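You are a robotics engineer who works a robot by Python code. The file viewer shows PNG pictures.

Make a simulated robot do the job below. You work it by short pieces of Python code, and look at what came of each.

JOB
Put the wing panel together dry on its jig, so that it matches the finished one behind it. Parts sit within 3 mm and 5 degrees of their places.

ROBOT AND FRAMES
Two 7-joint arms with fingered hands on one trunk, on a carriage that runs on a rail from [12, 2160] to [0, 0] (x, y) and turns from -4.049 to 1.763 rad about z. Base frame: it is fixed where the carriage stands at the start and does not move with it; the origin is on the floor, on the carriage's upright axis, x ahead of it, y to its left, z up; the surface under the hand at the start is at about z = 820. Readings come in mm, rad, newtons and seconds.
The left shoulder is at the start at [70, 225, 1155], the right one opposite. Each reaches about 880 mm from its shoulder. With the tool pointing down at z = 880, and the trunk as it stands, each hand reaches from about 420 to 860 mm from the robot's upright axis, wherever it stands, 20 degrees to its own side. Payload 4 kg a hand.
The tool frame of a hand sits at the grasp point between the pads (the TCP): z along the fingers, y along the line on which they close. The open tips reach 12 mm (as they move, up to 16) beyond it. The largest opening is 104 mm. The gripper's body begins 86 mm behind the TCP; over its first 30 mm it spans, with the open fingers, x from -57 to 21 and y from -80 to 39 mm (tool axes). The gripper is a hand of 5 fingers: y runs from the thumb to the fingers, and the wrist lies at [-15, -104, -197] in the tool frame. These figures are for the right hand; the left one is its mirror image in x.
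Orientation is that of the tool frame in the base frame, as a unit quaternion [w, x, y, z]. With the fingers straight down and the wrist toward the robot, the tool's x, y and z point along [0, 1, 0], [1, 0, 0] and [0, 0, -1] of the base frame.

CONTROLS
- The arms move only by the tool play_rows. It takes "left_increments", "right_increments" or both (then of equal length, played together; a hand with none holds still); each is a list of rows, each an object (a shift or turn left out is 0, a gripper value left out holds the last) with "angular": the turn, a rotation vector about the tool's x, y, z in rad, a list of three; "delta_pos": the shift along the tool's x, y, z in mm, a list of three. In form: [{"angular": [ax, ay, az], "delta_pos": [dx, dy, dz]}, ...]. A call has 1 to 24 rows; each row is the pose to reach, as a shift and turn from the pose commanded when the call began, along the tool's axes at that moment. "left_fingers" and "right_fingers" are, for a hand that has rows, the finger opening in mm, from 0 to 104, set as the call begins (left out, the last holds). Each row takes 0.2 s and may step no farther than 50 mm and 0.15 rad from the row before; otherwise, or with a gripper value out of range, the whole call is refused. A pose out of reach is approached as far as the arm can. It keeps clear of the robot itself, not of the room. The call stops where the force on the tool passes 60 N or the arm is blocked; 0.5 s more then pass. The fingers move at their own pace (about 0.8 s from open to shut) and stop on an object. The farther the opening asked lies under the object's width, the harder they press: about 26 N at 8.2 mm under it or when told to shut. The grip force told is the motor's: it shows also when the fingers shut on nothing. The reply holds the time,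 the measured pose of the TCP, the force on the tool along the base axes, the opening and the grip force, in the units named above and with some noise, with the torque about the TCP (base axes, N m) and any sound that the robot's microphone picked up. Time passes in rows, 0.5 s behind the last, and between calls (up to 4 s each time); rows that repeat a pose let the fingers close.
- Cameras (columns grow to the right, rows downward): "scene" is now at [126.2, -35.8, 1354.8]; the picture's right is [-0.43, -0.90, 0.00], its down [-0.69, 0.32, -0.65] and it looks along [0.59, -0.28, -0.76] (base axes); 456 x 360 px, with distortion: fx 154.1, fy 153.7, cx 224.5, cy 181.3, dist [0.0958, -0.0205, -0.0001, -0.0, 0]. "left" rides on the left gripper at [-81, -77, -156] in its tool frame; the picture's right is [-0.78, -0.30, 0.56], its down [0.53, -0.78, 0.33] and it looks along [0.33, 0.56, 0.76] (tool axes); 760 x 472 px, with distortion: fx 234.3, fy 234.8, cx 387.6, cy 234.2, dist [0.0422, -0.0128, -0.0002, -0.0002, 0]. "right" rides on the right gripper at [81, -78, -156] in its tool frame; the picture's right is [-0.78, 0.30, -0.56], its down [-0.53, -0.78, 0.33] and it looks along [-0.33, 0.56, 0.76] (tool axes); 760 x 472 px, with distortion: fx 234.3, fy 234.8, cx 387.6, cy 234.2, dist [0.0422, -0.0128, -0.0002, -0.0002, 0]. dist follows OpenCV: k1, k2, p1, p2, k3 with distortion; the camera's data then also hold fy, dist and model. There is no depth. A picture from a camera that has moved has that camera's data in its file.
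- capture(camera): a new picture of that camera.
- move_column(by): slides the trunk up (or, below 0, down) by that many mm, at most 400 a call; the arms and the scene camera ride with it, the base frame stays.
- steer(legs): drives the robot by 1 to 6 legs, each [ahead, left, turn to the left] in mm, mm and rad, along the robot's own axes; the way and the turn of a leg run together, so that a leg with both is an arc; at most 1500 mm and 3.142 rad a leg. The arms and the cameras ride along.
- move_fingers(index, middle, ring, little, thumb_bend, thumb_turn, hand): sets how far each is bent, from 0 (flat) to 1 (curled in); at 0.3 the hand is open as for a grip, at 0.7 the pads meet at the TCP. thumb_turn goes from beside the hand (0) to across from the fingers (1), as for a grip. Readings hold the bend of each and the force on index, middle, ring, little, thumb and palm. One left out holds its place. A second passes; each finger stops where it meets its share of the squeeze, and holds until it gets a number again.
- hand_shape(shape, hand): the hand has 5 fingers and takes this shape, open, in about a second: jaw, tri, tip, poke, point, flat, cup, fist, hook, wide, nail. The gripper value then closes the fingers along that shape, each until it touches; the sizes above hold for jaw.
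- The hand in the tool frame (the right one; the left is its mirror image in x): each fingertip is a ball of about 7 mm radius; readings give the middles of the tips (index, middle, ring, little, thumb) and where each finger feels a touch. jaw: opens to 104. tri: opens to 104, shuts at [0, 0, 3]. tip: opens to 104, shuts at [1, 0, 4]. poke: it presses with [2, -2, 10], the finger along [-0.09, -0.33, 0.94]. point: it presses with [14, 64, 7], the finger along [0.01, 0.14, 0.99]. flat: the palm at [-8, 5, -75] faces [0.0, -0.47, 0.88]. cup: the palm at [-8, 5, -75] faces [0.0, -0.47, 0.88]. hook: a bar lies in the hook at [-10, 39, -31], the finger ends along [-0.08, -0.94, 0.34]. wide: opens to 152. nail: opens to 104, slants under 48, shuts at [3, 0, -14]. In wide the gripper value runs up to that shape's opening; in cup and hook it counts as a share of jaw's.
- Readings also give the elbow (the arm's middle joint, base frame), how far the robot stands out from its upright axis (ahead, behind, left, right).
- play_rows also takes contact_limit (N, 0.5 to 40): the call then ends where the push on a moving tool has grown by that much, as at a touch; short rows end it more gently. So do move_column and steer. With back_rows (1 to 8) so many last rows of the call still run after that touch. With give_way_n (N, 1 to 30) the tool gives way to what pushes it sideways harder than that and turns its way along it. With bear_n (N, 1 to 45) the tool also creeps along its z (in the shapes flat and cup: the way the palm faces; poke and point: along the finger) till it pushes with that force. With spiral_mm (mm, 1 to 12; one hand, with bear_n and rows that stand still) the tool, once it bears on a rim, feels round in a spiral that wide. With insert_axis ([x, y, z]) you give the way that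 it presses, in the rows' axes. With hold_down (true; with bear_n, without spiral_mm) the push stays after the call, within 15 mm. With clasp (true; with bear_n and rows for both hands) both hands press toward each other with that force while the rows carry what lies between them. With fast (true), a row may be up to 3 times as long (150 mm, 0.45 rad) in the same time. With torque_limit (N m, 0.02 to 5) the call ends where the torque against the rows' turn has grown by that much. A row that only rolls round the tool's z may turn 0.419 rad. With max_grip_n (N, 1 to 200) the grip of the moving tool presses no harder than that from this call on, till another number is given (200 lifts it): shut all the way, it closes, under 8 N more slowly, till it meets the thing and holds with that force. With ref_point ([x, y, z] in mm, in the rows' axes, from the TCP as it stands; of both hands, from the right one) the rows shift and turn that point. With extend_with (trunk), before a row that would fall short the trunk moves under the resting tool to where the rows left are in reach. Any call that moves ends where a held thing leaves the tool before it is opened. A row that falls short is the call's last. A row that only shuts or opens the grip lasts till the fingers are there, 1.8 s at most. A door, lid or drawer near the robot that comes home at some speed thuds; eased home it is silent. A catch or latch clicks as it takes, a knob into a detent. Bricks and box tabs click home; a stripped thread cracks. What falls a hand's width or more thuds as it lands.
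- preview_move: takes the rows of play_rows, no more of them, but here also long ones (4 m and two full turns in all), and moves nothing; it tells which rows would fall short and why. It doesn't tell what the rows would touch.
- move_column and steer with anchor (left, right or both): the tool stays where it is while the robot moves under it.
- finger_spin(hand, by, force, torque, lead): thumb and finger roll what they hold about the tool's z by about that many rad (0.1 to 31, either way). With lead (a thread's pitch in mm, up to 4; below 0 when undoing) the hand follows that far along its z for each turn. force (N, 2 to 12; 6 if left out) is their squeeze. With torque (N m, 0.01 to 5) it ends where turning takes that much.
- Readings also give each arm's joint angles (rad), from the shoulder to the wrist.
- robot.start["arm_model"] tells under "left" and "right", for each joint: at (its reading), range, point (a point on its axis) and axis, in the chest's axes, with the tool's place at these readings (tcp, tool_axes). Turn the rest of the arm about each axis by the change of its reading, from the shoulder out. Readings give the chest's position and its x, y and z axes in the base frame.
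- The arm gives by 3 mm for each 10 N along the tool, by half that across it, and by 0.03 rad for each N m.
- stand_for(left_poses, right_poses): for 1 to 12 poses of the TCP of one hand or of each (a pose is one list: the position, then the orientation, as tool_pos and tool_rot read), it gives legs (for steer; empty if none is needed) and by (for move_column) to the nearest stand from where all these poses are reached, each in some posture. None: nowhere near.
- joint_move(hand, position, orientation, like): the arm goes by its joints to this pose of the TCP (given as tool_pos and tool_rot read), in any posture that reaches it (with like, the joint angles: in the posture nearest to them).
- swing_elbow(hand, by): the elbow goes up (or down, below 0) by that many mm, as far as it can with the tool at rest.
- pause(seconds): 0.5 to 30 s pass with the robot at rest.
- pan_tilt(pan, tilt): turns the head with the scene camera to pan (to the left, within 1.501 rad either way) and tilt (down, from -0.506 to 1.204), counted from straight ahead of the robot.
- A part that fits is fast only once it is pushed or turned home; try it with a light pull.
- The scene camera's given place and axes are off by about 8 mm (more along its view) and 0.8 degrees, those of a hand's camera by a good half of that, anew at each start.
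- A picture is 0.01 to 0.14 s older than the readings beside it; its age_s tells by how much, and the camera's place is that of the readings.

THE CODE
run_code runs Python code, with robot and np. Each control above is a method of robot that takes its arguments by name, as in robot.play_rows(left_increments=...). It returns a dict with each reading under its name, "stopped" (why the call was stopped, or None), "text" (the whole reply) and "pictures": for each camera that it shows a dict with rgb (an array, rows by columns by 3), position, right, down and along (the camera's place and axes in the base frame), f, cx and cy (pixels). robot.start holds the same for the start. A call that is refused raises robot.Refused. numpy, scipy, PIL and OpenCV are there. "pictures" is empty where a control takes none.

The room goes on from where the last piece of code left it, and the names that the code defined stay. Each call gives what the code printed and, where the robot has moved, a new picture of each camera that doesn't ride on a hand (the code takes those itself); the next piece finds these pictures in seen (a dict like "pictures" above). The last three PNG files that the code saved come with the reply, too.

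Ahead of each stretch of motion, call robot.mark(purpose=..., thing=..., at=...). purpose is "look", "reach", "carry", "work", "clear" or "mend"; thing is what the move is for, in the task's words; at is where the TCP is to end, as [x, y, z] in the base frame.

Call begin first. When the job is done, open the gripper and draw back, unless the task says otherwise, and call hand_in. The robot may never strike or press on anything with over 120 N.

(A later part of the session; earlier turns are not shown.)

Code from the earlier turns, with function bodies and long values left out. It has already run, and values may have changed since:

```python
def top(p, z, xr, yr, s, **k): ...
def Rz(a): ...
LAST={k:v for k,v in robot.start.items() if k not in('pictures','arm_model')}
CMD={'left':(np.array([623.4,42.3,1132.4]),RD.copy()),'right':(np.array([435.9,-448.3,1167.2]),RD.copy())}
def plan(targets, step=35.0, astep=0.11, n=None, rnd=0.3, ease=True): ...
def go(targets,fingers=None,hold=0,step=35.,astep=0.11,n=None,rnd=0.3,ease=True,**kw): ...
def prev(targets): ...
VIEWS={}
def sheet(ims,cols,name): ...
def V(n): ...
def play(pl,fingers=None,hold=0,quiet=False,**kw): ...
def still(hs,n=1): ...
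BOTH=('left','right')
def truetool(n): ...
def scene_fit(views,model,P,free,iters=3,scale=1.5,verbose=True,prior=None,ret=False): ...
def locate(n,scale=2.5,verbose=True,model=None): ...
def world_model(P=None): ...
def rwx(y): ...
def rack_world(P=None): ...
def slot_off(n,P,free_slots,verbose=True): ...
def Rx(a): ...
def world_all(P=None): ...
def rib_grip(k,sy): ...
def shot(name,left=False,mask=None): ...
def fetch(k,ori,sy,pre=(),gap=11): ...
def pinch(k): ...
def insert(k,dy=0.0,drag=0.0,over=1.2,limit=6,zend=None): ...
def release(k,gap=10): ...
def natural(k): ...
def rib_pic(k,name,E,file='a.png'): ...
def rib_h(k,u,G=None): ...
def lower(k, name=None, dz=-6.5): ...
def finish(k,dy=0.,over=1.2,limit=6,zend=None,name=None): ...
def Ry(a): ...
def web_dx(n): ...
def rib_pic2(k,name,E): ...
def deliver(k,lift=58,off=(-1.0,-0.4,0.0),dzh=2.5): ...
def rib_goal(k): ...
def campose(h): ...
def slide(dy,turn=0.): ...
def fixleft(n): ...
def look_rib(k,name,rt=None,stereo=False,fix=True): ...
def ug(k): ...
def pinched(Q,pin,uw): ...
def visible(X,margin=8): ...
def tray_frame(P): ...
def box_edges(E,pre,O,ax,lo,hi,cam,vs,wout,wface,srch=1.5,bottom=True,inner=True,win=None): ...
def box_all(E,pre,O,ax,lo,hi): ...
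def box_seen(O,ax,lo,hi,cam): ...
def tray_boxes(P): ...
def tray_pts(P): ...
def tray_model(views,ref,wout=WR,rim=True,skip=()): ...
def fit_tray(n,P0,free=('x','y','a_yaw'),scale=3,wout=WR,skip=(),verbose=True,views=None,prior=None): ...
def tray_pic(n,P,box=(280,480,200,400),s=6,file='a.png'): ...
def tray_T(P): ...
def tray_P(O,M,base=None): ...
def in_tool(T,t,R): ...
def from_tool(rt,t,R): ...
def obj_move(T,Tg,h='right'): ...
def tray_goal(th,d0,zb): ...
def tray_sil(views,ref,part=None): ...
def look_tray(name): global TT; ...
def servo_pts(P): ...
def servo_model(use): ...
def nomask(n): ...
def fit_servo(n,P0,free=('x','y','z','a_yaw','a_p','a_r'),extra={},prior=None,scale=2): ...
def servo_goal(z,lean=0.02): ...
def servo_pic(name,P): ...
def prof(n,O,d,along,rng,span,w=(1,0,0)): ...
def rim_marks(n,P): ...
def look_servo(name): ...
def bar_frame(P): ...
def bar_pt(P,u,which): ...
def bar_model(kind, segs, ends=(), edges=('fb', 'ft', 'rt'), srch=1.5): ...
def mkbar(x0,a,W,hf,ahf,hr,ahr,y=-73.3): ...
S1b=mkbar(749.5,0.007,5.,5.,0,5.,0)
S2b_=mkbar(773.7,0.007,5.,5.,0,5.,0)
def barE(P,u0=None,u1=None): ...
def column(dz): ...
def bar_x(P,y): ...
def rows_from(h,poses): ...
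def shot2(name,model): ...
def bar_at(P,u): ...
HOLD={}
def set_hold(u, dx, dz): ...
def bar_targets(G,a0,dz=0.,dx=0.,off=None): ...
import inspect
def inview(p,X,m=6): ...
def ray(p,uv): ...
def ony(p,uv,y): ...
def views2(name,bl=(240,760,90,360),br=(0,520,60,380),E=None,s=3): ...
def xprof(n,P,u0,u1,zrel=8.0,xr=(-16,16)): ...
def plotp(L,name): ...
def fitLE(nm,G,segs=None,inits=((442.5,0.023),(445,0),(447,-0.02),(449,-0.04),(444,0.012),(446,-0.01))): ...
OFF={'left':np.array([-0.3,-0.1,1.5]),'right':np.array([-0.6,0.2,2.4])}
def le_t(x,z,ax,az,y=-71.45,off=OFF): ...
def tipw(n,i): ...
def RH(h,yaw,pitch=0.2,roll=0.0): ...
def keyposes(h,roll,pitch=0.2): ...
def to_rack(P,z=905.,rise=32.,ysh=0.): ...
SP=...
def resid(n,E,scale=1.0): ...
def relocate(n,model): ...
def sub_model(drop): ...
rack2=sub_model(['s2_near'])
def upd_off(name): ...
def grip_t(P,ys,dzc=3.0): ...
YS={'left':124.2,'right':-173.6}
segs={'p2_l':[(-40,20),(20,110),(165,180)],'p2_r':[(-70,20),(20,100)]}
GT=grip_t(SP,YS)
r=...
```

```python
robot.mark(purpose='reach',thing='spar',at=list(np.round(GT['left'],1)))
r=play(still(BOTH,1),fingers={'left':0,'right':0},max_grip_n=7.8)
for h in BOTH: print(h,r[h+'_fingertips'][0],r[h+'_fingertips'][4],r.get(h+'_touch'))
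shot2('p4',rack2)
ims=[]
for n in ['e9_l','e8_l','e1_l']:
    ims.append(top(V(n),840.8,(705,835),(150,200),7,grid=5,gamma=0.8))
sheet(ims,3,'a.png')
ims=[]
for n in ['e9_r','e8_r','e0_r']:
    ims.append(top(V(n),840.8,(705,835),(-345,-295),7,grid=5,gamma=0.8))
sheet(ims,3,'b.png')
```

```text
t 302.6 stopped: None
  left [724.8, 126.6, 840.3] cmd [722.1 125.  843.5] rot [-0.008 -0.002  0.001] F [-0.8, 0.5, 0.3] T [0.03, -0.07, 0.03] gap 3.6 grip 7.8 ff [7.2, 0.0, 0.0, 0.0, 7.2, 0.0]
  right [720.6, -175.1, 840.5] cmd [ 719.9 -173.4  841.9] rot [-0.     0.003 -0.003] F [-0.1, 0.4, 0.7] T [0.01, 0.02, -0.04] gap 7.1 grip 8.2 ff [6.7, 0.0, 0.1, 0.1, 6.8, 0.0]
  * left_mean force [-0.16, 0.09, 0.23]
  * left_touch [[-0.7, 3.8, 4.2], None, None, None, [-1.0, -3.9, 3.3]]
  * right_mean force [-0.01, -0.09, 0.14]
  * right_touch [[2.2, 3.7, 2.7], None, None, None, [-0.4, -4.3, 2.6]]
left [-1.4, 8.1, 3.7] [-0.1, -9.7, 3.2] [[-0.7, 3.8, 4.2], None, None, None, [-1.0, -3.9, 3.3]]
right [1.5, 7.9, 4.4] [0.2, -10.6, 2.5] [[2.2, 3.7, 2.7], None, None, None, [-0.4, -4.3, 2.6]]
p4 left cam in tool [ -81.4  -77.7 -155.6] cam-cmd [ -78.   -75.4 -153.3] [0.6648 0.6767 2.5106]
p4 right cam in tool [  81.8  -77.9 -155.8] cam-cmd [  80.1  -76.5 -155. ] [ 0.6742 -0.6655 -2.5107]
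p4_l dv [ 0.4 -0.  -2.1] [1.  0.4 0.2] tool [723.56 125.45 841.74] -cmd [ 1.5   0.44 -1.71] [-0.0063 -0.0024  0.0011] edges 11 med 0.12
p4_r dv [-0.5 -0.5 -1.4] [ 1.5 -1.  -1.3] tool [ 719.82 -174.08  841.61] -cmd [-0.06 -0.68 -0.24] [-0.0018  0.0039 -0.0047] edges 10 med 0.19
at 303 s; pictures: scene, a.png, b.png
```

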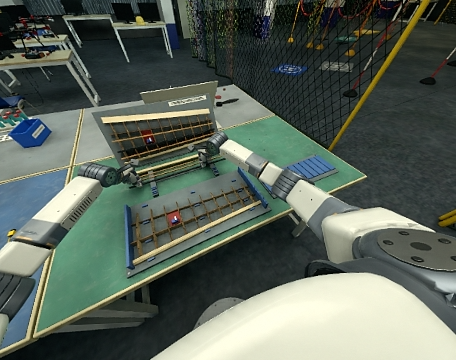

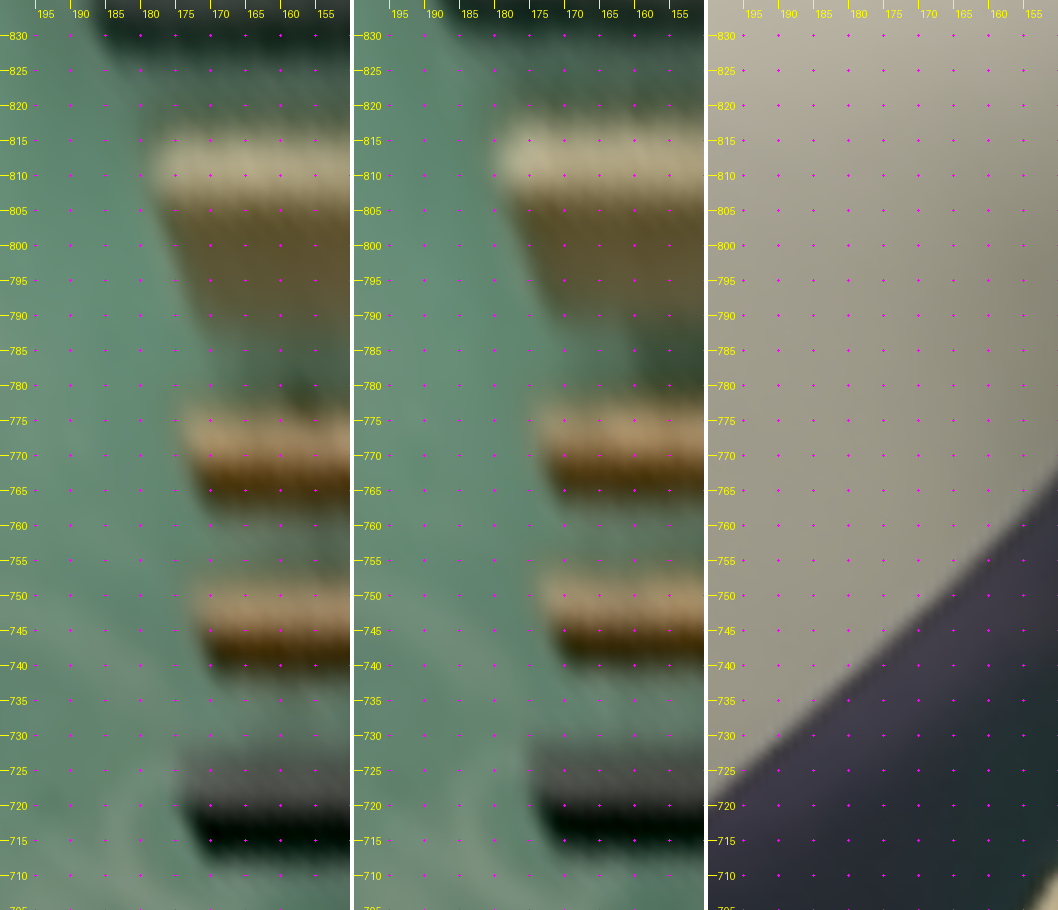

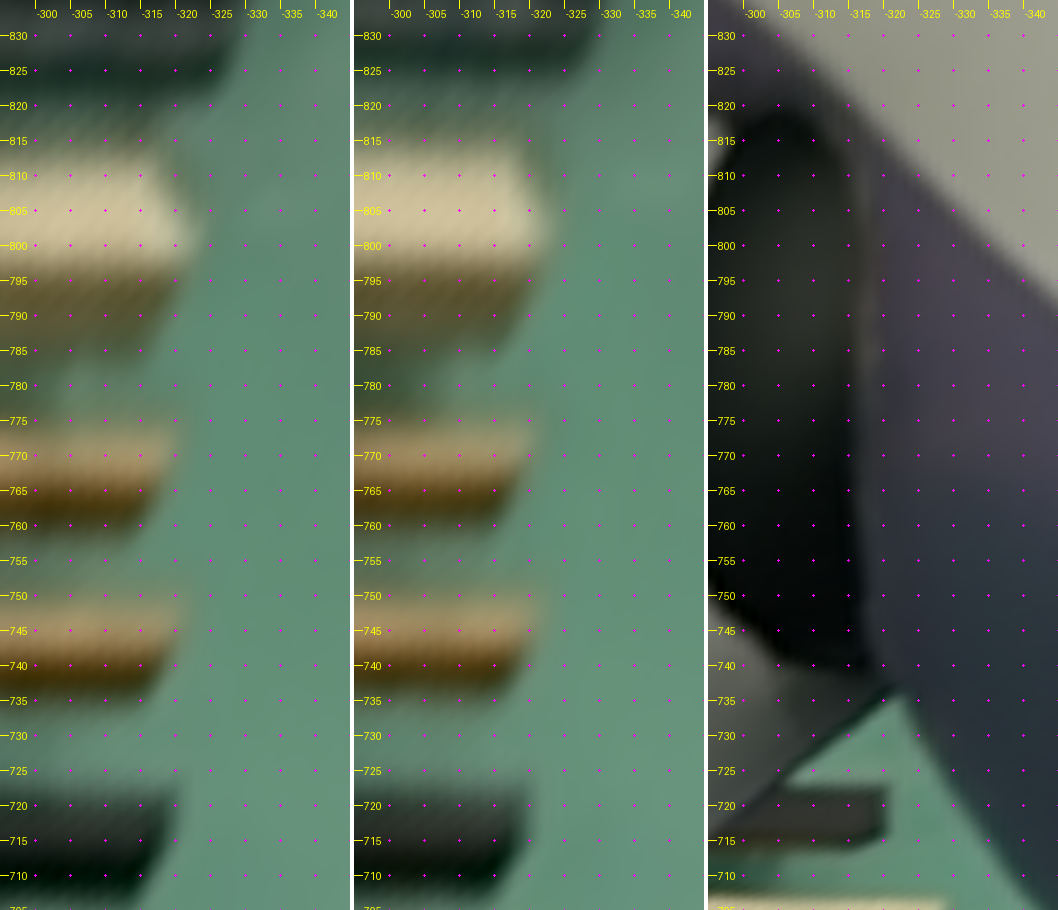

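```python
def hold_from(name,P):
    for h in BOTH:
        t=truetool(name+'_'+h[0])[0]; f=LAST[h+'_fingertips']; tc=LAST[h+'_touch']
        dx=0.5*((f[0][1]+f[4][1])/2+(tc[0][1]+tc[4][1])/2)
        HOLD[h]=dict(u=t[1]-P['y'],dx=dx,dz=P['z']-t[2]); OFF[h]=t-CMD[h][0]
    print(HOLD,OFF)
def held_t(G,lift=0.,az=None,ax=None,x=None,dx=0.,pitch=0.2):
    Q=dict(G); Q['z']=G['z']+lift; Q['x']=(G['x'] if x is None else x)+dx
    if az is not None: Q['a_z']=az
    if ax is not None: Q['a_x']=ax
    return {h:(bar_at(Q,HOLD[h]['u'])-np.array([HOLD[h]['dx'],0,HOLD[h]['dz']])-OFF[h], RH(h,-Q['a_x'],pitch+(-1 if h=='left' else 1)*Q['a_z'])) for h in BOTH}
def carry_plan(P,G,hover,zt=890.,az_h=None):
    b={h:(CMD[h][0].copy(),CMD[h][1].copy()) for h in BOTH}
    W=[{h:(b[h][0]+[0,0,22],b[h][1]) for h in BOTH}]
    Q=dict(G,y=0.7*P['y']+0.3*G['y'])
    W.append(held_t(Q,zt-G['z'],az=0.0,ax=0.8*P['a_x']+0.2*G['a_x'],x=P['x']-60))
    W.append(held_t(G,zt-G['z'],az=0.005,x=G['x']+25))
    W.append(held_t(G,hover,az=az_h))
    return {h:[w[h] for w in W] for h in BOTH}
SP.update(y=-72.8,L=495.,x=720.9,a_x=0.0135)
hold_from('p4',SP)
GSP=dict(SP,x=439.4,y=-71.7,z=855.4,a_x=0.0052,a_z=0.0249)
T=carry_plan(SP,GSP,21.,az_h=0.012)
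pl=plan(T,step=24)
print(len(pl['left']),[tuple(int(v) for v in p) for p,R in pl['left']], [round(a[0][1]-b[0][1],1) for a,b in zip(pl['left'],pl['right'])], CMD['left'][0][1]-CMD['right'][0][1])
print(max(abs((a[0][0]-b[0][0])) for a,b in zip(pl['left'],pl['right'])),[round((a[0][2]-b[0][2]),1) for a,b in zip(pl['left'],pl['right'])])
_=prev(T)
```

```text
{'left': {'u': np.float64(198.24570134708256), 'dx': -0.42499999999999993, 'dz': np.float64(-6.4093511244540196)}, 'right': {'u': np.float64(-101.28417977596142), 'dx': -0.8249999999999997, 'dz': np.float64(-6.276472290223978)}} {'left': array([ 1.5010373 ,  0.43593619, -1.71096637]), 'right': array([-0.05574641, -0.68072366, -0.24481327])}
18 [(722, 125, 846), (722, 125, 855), (717, 125, 868), (698, 125, 878), (679, 125, 888), (659, 125, 896), (637, 125, 898), (615, 125, 898), (593, 125, 898), (571, 125, 898), (549, 125, 898), (527, 125, 898), (505, 125, 898), (483, 126, 899), (463, 126, 897), (449, 126, 892), (442, 126, 888), (439, 126, 886)] [np.float64(298.4), np.float64(298.4), np.float64(298.4), np.float64(298.4), np.float64(298.4), np.float64(298.4), np.float64(298.4), np.float64(298.4), np.float64(298.4), np.float64(298.4), np.float64(298.4), np.float64(298.4), np.float64(298.4), np.float64(298.4), np.float64(298.4), np.float64(298.4), np.float64(298.4), np.float64(298.4)] 298.4132212774683
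2.178513164873266 [np.float64(1.6), np.float64(1.6), np.float64(1.6), np.float64(1.6), np.float64(1.6), np.float64(1.6), np.float64(1.8), np.float64(1.9), np.float64(2.1), np.float64(2.3), np.float64(2.4), np.float64(2.6), np.float64(2.8), np.float64(2.9), np.float64(3.3), np.float64(4.3), np.float64(5.0), np.float64(5.2)]
every row is in reach
left fingertips at the last pose, as now bent (base frame): [[450.0, 125.0, 879.0], [438.0, 146.0, 934.0], [435.0, 164.0, 938.0], [435.0, 176.0, 942.0], [432.0, 127.0, 879.0]]
right fingertips at the last pose, as now bent (base frame): [[448.0, -170.0, 879.0], [437.0, -193.0, 932.0], [433.0, -210.0, 937.0], [432.0, -222.0, 940.0], [430.0, -172.0, 880.0]]
at 303 s; pictures: scene
```

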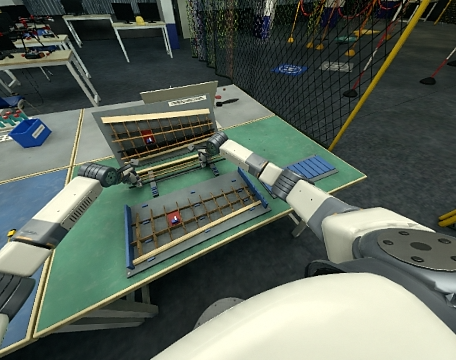

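```python
robot.mark(purpose='carry',thing='spar',at=list(np.round(T['left'][-1][0]+OFF['left'],1)))
r=play(pl)
for h in BOTH: print(h,r[h+'_fingertips'][0],r[h+'_fingertips'][4],r.get(h+'_touch'),r[h+'_joint angles'])
def from_hands(name,G):
    pts={}
    for h in BOTH:
        t=truetool(name+'_'+h[0])[0]; f=LAST[h+'_fingertips']; tc=LAST.get(h+'_touch')
        dx=(f[0][1]+f[4][1])/2
        if tc and tc[0] is not None and tc[4] is not None: dx=0.5*(dx+(tc[0][1]+tc[4][1])/2)
        pts[h]=t+[dx,0,HOLD[h]['dz']]
    L=HOLD['left']['u']-HOLD['right']['u']; d=(pts['left']-pts['right'])/L
    c=pts['right']-HOLD['right']['u']*d
    cy=np.mean([pts[h][1]-HOLD[h]['u'] for h in BOTH])
    return dict(G,x=c[0],y=cy,z=c[2],a_x=d[0],a_z=d[2])
def rep(P,G,t=''):
    print(t,'dx root/tip %.2f %.2f'%tuple(P['x']-G['x']+(P['a_x']-G['a_x'])*u for u in (225,-225)),'dz root/tip %.1f %.1f'%tuple(P['z']-G['z']+(P['a_z']-G['a_z'])*u for u in (225,-225)),'dy %.1f'%(P['y']-G['y']))
shot2('p5',world_model)
P5=from_hands('p5',GSP); rep(P5,GSP,'hands')
views2('p5',E=barE(P5),bl=(200,760,90,380),br=(0,560,60,380))
```

```text
t 306.8 stopped: None
  left [442.2, 128.3, 883.4] cmd [439.4 126.1 886.9] rot [-0.009  0.001 -0.002] F [0.5, 1.7, -0.5] T [0.02, -0.01, 0.02] gap 3.6 grip 7.9 ff [7.2, 0.0, 0.0, 0.0, 7.1, 0.1]
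  right [440.8, -173.5, 882.3] cmd [ 439.8 -172.3  881.7] rot [0.002 0.002 0.004] F [-0.5, -1.9, -0.6] T [-0.06, -0.01, -0.02] gap 6.8 grip 7.5 ff [6.7, 0.1, 0.1, 0.1, 6.6, 0.0]
  * left_touch [[-1.0, 4.5, 3.9], None, None, None, [-0.3, -4.0, 3.0]]
  * right_touch [[2.1, 3.0, 3.1], None, None, None, [1.1, -4.4, 3.0]]
left [-1.4, 8.1, 3.7] [-0.1, -9.7, 3.2] [[-1.0, 4.5, 3.9], None, None, None, [-0.3, -4.0, 3.0]] [0.689, 0.888, -1.061, 2.332, 0.48, -1.374, 1.312]
right [1.5, 7.9, 4.4] [0.8, -10.3, 2.5] [[2.1, 3.0, 3.1], None, None, None, [1.1, -4.4, 3.0]] [0.379, 0.93, -0.698, 2.344, -2.618, 1.328, -2.03]
p5 left cam in tool [ -80.5  -78.3 -155.7] cam-cmd [ -76.1  -75.4 -153.5] [0.6609 0.6772 2.5075]
p5 right cam in tool [  82.8  -78.1 -153. ] cam-cmd [  81.2  -77.  -154.2] [ 0.6702 -0.6688 -2.5033]
p5_l dv [ 0.2  0.2 -1. ] [0.2 1.  0. ] tool [441.82 128.35 884.15] -cmd [ 2.46  2.26 -2.75] [-0.0073 -0.0037 -0.0034] edges 28 med 0.17
p5_r dv [ 0.6 -0.6 -1. ] [-0.4 -2.  -0.9] tool [ 441.05 -172.21  881.37] -cmd [ 1.3   0.08 -0.34] [-0.0019 -0.001   0.0037] edges 31 med 0.2
hands dx root/tip 1.10 1.28 dz root/tip 17.0 24.2 dy 1.3
at 307 s; pictures: scene, a.png, b.png
```

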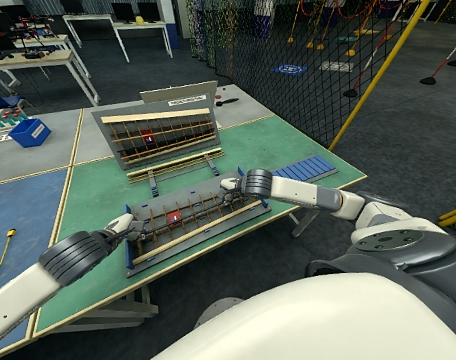

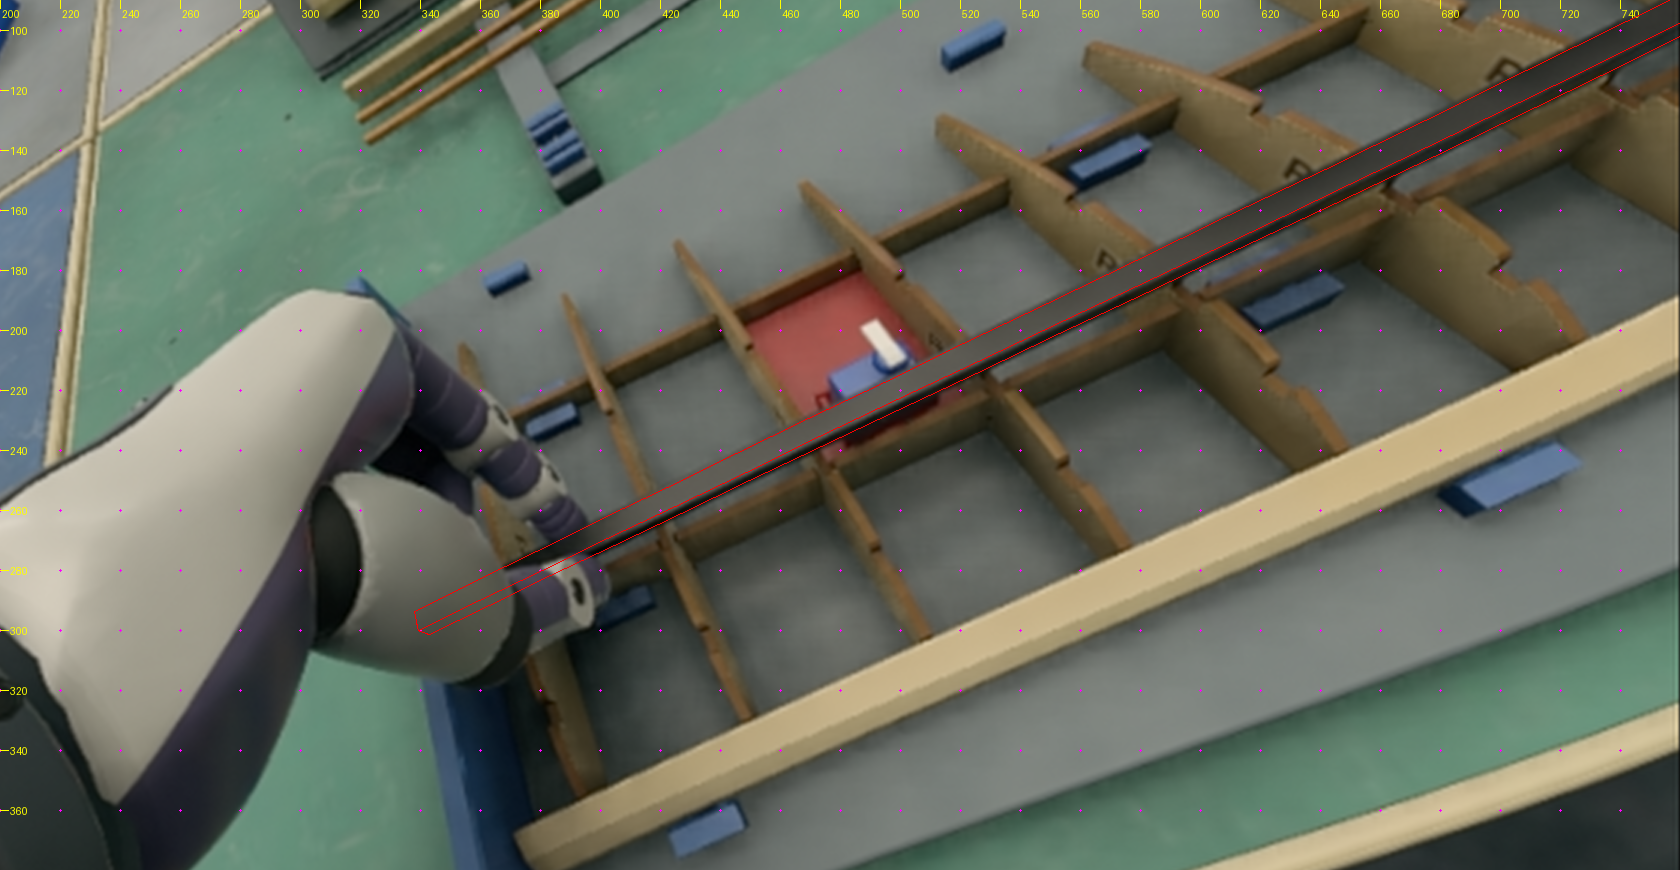

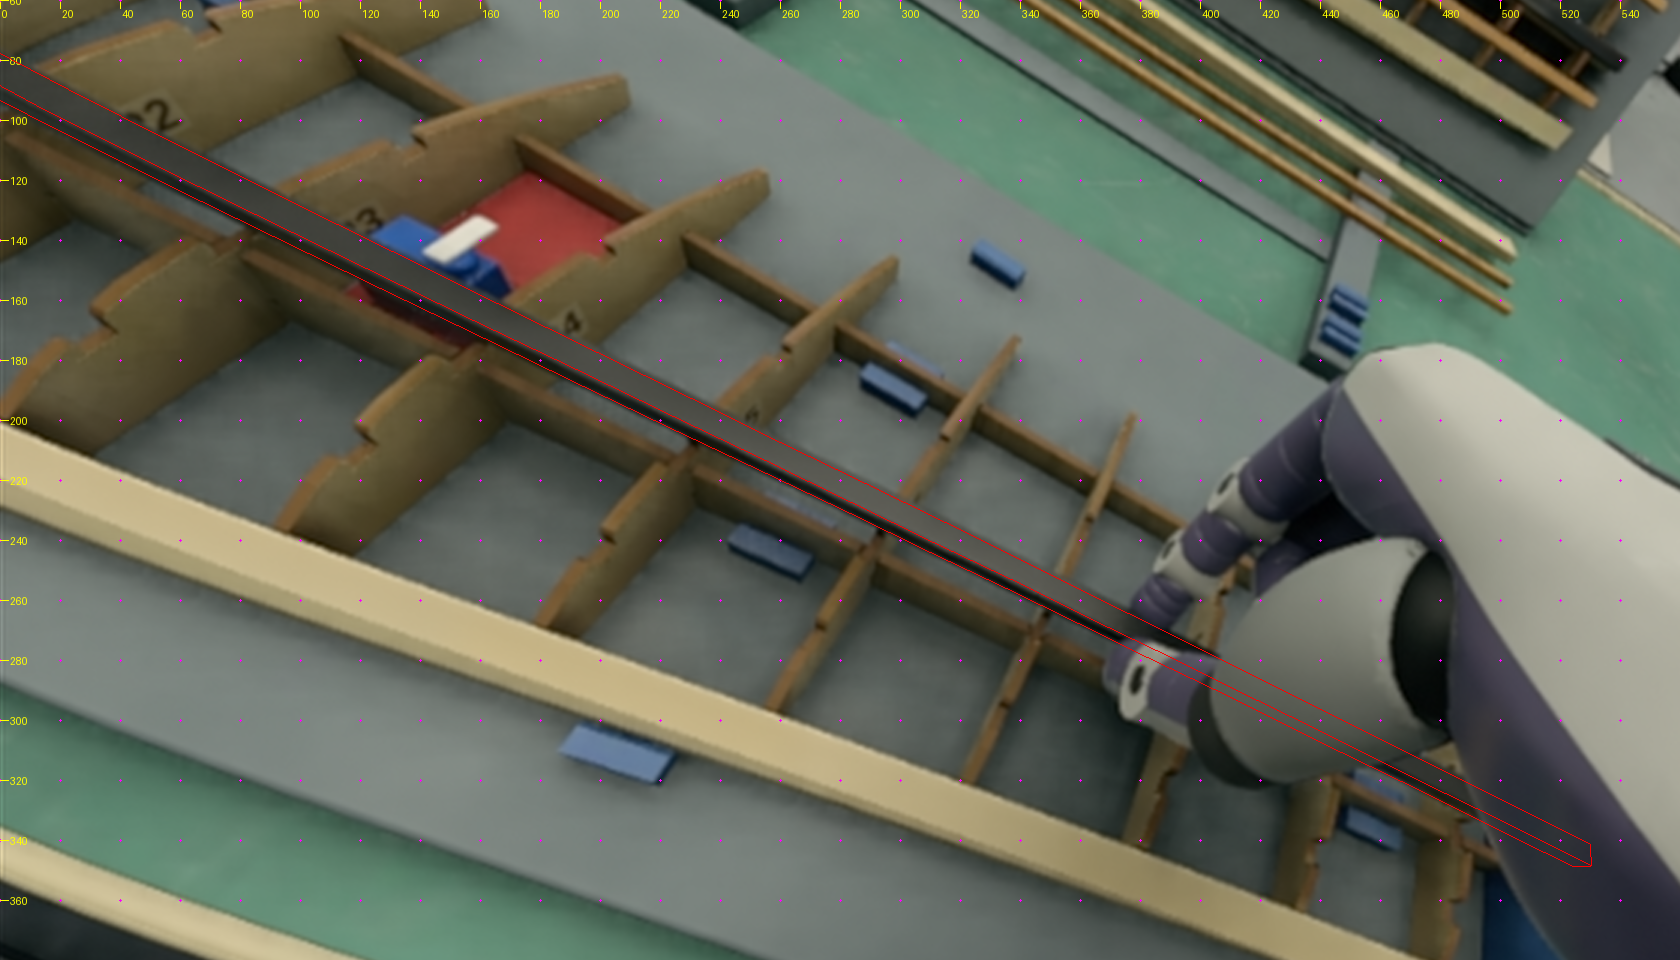

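```python
def fit_held(name,P,kind,edges=('fb','rt'),srch=1.2,segs=None):
    Q=dict(P); segs=segs or {name+'_l':[(-40,20),(20,90),(90,170)],name+'_r':[(-75,0),(0,60),(60,140)]}
    scene_fit(list(segs),bar_model(kind,segs,edges=edges,srch=srch),Q,['x','a_x'],verbose=False)
    return Q
for e in (('fb',),('rt',),('fb','rt')): rep(fit_held('p5',P5,'sp',e),GSP,str(e))
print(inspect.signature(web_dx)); c=web_dx.__code__; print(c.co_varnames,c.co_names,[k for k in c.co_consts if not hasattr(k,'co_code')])
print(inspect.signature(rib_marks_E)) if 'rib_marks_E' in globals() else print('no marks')
for n in ('p5_l','p5_r'):
    try: print(web_dx(n))
    except Exception as e: print(e)
```

```text
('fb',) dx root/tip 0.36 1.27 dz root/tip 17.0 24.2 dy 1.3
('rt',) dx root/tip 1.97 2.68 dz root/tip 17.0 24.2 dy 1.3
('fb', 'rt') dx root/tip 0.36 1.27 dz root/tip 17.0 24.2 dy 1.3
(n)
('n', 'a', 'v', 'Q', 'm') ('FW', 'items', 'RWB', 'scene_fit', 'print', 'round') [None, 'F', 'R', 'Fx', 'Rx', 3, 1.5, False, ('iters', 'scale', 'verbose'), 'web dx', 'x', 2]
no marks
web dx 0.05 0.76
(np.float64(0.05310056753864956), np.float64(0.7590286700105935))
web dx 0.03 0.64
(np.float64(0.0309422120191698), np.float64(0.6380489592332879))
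at 307 s; pictures: none, as the robot has not moved
```

```python
def down_t(P,G,to=0.,spread=0.,ex=(0.,0.),frac=0.4,az=None):
    T={}
    for i,h in enumerate(BOTH):
        u=HOLD[h]['u']; Gq=dict(G,z=G['z']+to); 
        if az is not None: Gq['a_z']=az
        d=bar_at(Gq,u)-bar_at(P,u); d[1]=G['y']-P['y']+(spread if h=='left' else -spread); d[0]+=ex[i]
        R=Rz(-(G['a_x']-P['a_x']))@Rx(Gq['a_z']-P['a_z'])@CMD[h][1]
        p=CMD[h][0]
        T[h]=[(p+d*[1,1,frac],R),(p+d,R)]
    return T
P5b=dict(P5); P5b['x']=GSP['x']+1.35; P5b['a_x']=GSP['a_x']-0.001
T=down_t(P5b,GSP,to=-1.2,spread=0.6)
robot.mark(purpose='carry',thing='spar',at=list(np.round(bar_at(GSP,HOLD['left']['u'])+[0,0,6.4],1)))
r=go(T,n=7,contact_limit=3.5)
for h in BOTH: print(h,r[h+'_fingertips'][0],r[h+'_fingertips'][4],r.get(h+'_touch'))
shot2('p6',world_model)
P6=from_hands('p6',GSP); rep(P6,GSP,'hands')
for e in (('fb',),('rt',)): rep(fit_held('p6',P6,'sp',e),GSP,str(e))
views2('p6',E=barE(GSP),bl=(200,760,90,380),br=(0,560,60,380))
```

```text
t 308.6 stopped: None
  left [440.6, 126.6, 864.7] cmd [438.2 125.4 868.3] rot [-0.011  0.001 -0.002] F [0.2, 1.1, 3.3] T [0.01, -0.01, -0.02] gap 4.4 grip 7.7 ff [8.2, 0.0, 0.0, 0.0, 7.9, 0.0]
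  right [439.4, -174.7, 860.1] cmd [ 438.3 -174.2  858.3] rot [-0.001 -0.002 -0.004] F [0.0, -0.4, 1.0] T [0.02, -0.01, 0.0] gap 6.8 grip 7.9 ff [7.0, 0.0, 0.0, 0.0, 6.9, 0.0]
  * left_touch [[-0.9, 3.5, 2.9], None, None, None, [-1.0, -4.3, 2.4]]
  * right_touch [[2.4, 4.3, 3.5], None, None, None, [0.6, -4.8, 2.7]]
left [-1.4, 8.1, 3.7] [-0.9, -9.8, 2.4] [[-0.9, 3.5, 2.9], None, None, None, [-1.0, -4.3, 2.4]]
right [1.5, 7.9, 4.4] [0.8, -10.3, 2.5] [[2.4, 4.3, 3.5], None, None, None, [0.6, -4.8, 2.7]]
p6 left cam in tool [ -81.3  -78.  -156. ] cam-cmd [ -77.6  -75.6 -153.6] [0.6611 0.6743 2.5079]
p6 right cam in tool [  81.1  -78.5 -154.9] cam-cmd [  81.5  -77.5 -156.4] [ 0.6781 -0.6753 -2.5091]
p6_l dv [-0.2 -0.2 -0.7] [-0.9  1.2  2.3] tool [440.85 126.5  865.93] -cmd [ 2.64  1.1  -2.36] [-0.0082 -0.0031 -0.0019] edges 24 med 0.16
p6_r dv [-0.4 -0.2 -0. ] [0.3 0.1 2. ] tool [ 439.2  -174.44  859.15] -cmd [ 0.9  -0.26  0.85] [-0.0033 -0.0036 -0.0027] edges 25 med 0.19
hands dx root/tip -0.19 -0.47 dz root/tip -0.9 0.3 dy -0.7
('fb',) dx root/tip 0.11 -0.92 dz root/tip -0.9 0.3 dy -0.7
('rt',) dx root/tip 1.71 0.58 dz root/tip -0.9 0.3 dy -0.7
at 309 s; pictures: scene, a.png, b.png
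```

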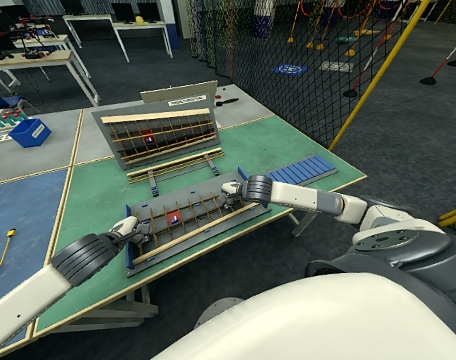

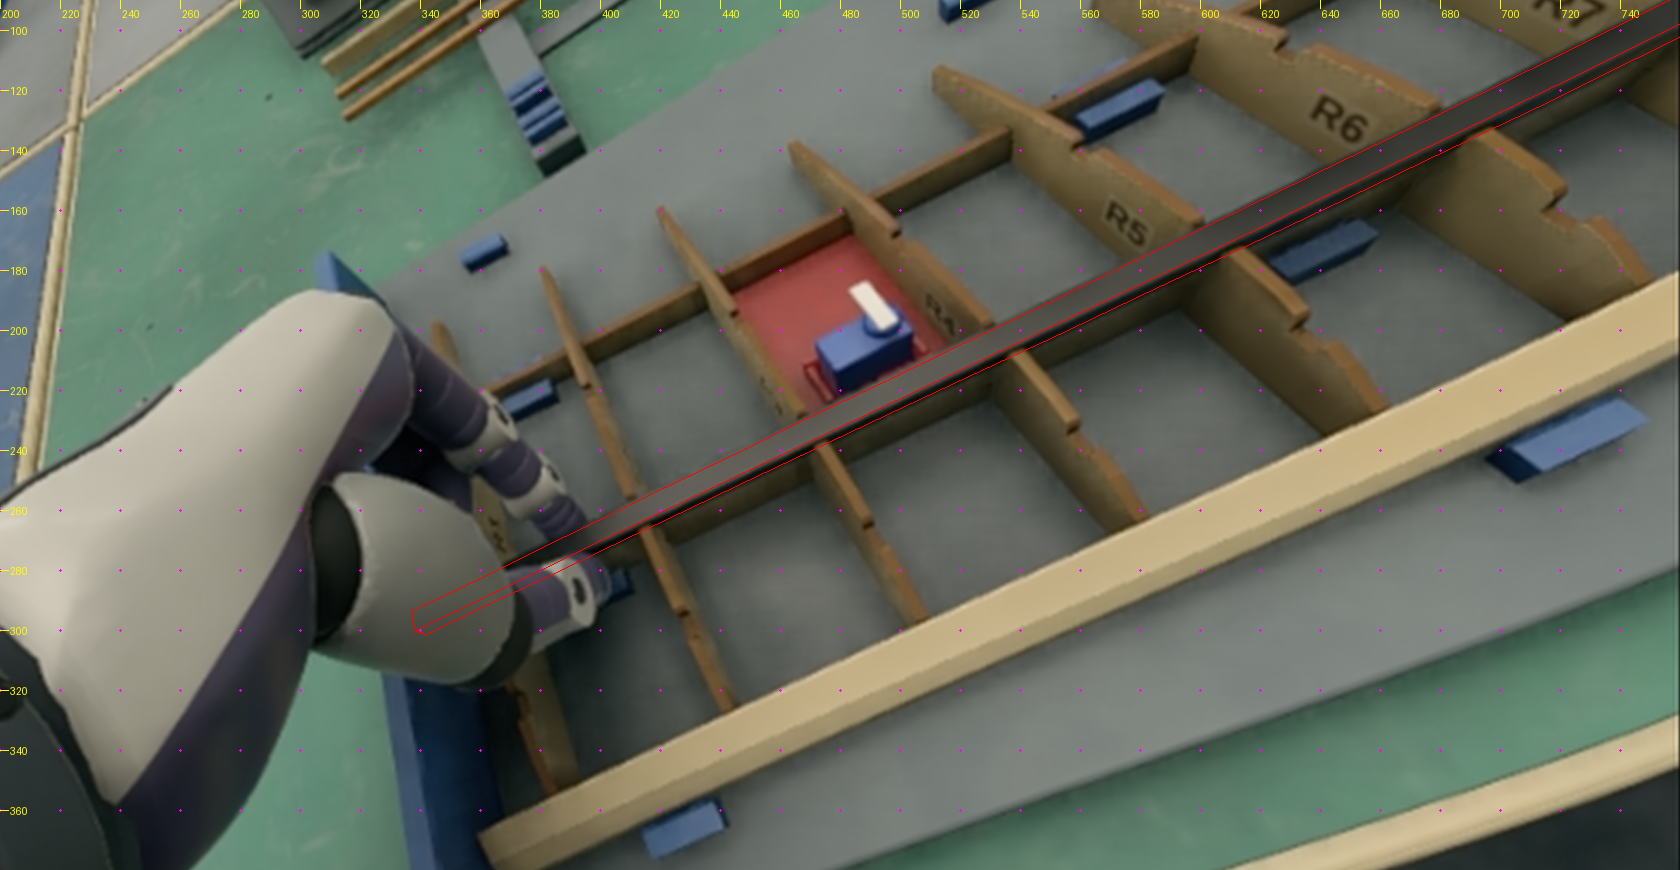

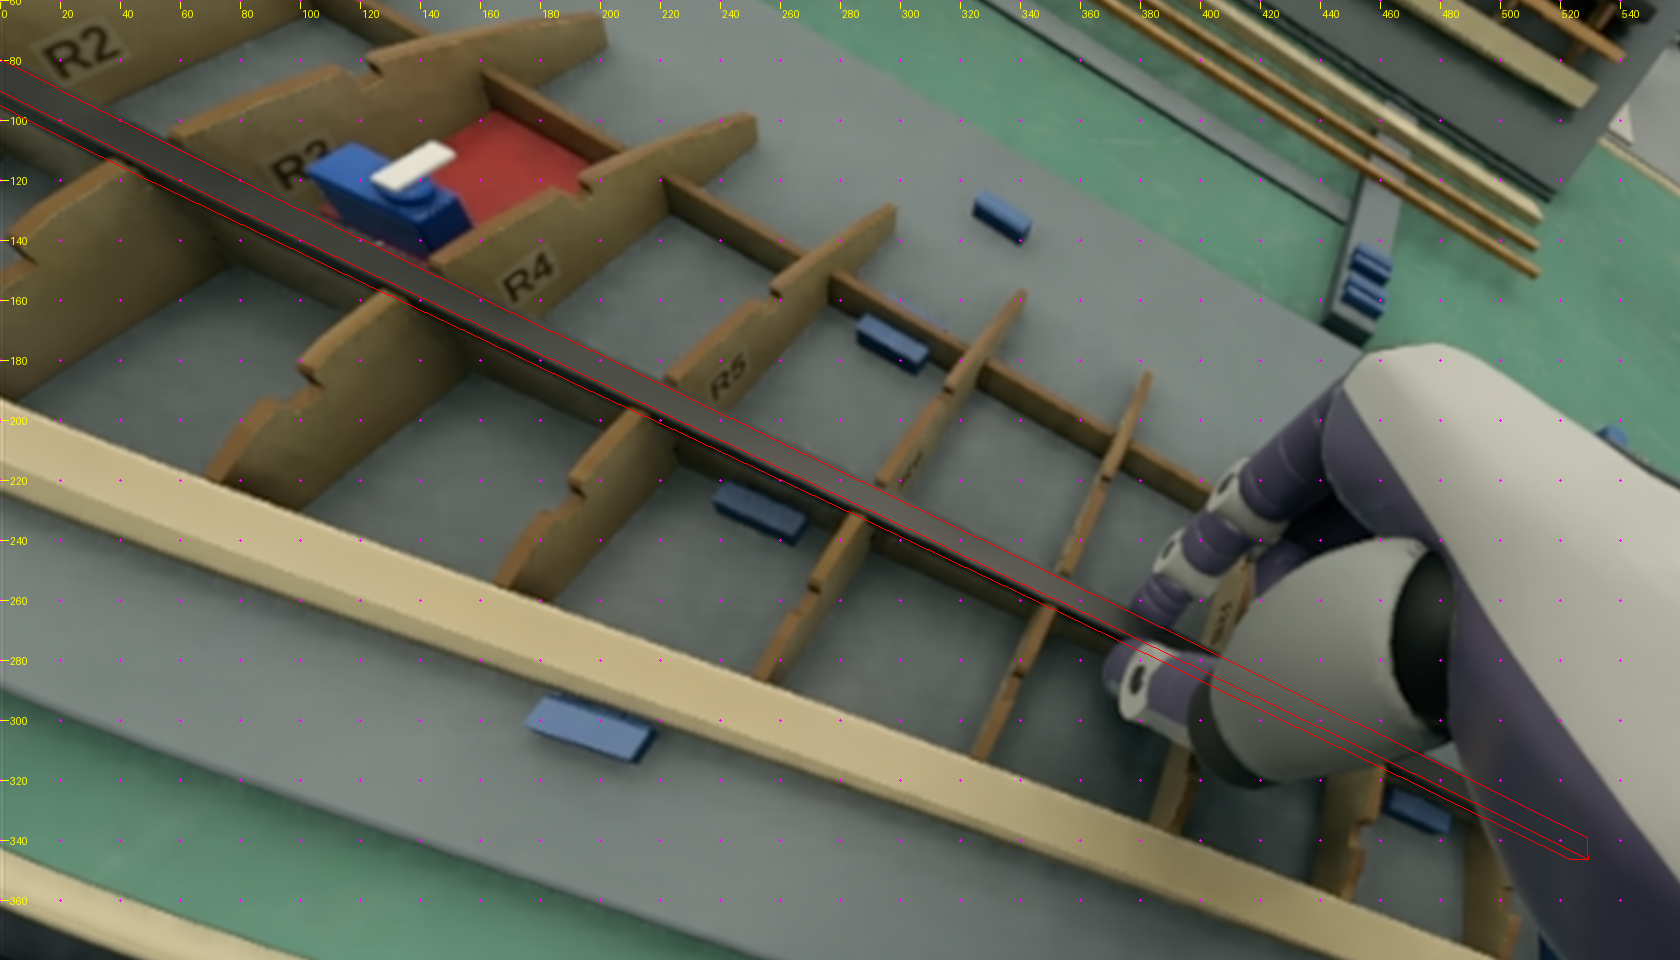

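```python
S1=dict(S1b,y=-73.9,L=495.7); S2=dict(S2b_,y=-73.2,L=495.8)
def rack_plan(P,ys,zh=857.,zt=900.):
    T={}
    for h in BOTH:
        p0,R0=CMD[h]; y=ys[h]; x=bar_at(P,y-P['y'])[0]; R=RH(h,-P['a_x']); o=OFFR[h]
        T[h]=[(p0+[0,0,24],R0),(np.array([p0[0]+45,p0[1],zt]),R),(np.array([x-50,y,zt-5])-o,R),(np.array([x,y,zh+12])-o,R),(np.array([x,y,zh])-o,R)]
    return T
OFFR={'left':np.array([1.6,0.2,-1.7]),'right':np.array([-0.2,-0.6,-0.2])}
YS={'left':124.6,'right':-174.2}
T=rack_plan(S1,YS)
pl=plan(T,step=32)
for h in BOTH: pl[h]=[CMD[h]]+list(pl[h])
print(len(pl['left']),[tuple(int(v) for v in p) for p,R in pl['left']])
_=prev(T)
if 'every row' in _['text']:
    robot.mark(purpose='reach',thing='front stringer',at=list(np.round(T['left'][-1][0]+OFFR['left'],1)))
    r=play(pl,fingers={'left':10,'right':10})
    shot2('q0',rack2)
    segs={'q0_l':[(-50,20),(20,110),(165,180)],'q0_r':[(-70,20),(20,110)]}
    scene_fit(list(segs),bar_model('st',segs,edges=('fb','rt'),srch=2.0),S1,['x','a_x'])
    for h in BOTH: print(h,r[h+'_fingertips'][0],r[h+'_fingertips'][4])
    views2('q0',E=barE(S1),bl=(200,760,60,350),br=(0,560,40,360))
```

```text
16 [(438, 125, 868), (438, 125, 873), (438, 125, 887), (457, 125, 895), (485, 125, 899), (515, 125, 899), (544, 125, 899), (574, 124, 898), (604, 124, 898), (634, 124, 897), (663, 124, 897), (693, 124, 896), (720, 124, 885), (742, 124, 874), (749, 124, 863), (749, 124, 858)]
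every row is in reach
left fingertips at the last pose, as now bent (base frame): [[760.0, 123.0, 851.0], [750.0, 144.0, 910.0], [748.0, 163.0, 914.0], [748.0, 175.0, 915.0], [742.0, 123.0, 853.0]]
right fingertips at the last pose, as now bent (base frame): [[757.0, -171.0, 854.0], [747.0, -195.0, 913.0], [745.0, -212.0, 916.0], [744.0, -225.0, 920.0], [739.0, -173.0, 856.0]]
t 312.7 stopped: None
  left [751.8, 123.7, 853.7] cmd [749.7 124.4 858.7] rot [-0.007 -0.001  0.   ] F [0.1, -0.2, -0.4] T [0.02, 0.01, 0.0] gap 8.7 grip 0.1 ff [0.1, 0.0, 0.1, 0.0, 0.0, 0.0]
  right [747.9, -174.3, 856.3] cmd [ 748.8 -173.6  857.2] rot [ 0.004  0.001 -0.001] F [0.1, 1.3, 0.8] T [0.01, -0.01, 0.04] gap 11.4 grip 0.1 ff [0.1, 0.0, 0.0, 0.1, 0.0, 0.1]
q0 left cam in tool [ -80.1  -77.4 -156.5] cam-cmd [ -78.7  -75.3 -152. ] [0.665  0.6753 2.5113]
q0 right cam in tool [  81.8  -76.9 -155.8] cam-cmd [  80.4  -77.5 -155.4] [ 0.6683 -0.6728 -2.5109]
q0_l dv [ 1.  -0.7 -2.5] [ 0.9  1.3 -1.6] tool [751.28 123.2  856.24] -cmd [ 1.62 -1.2  -2.46] [-0.0044 -0.0016  0.0004] edges 10 med 0.13
q0_r dv [-0.9 -0.8 -1.8] [ 5.5 -2.   0.3] tool [ 747.85 -173.13  857.72] -cmd [-0.94  0.47  0.52] [ 0.0006  0.0029 -0.0042] edges 11 med 0.1
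{'x': (749.7, 0.1), 'a_x': (0.0055, 0.0008)}
left [-1.3, 11.9, 3.7] [0.6, -11.4, 2.2]
right [0.9, 12.5, 4.5] [0.5, -12.8, 3.2]
at 313 s; pictures: scene, a.png, b.png
```

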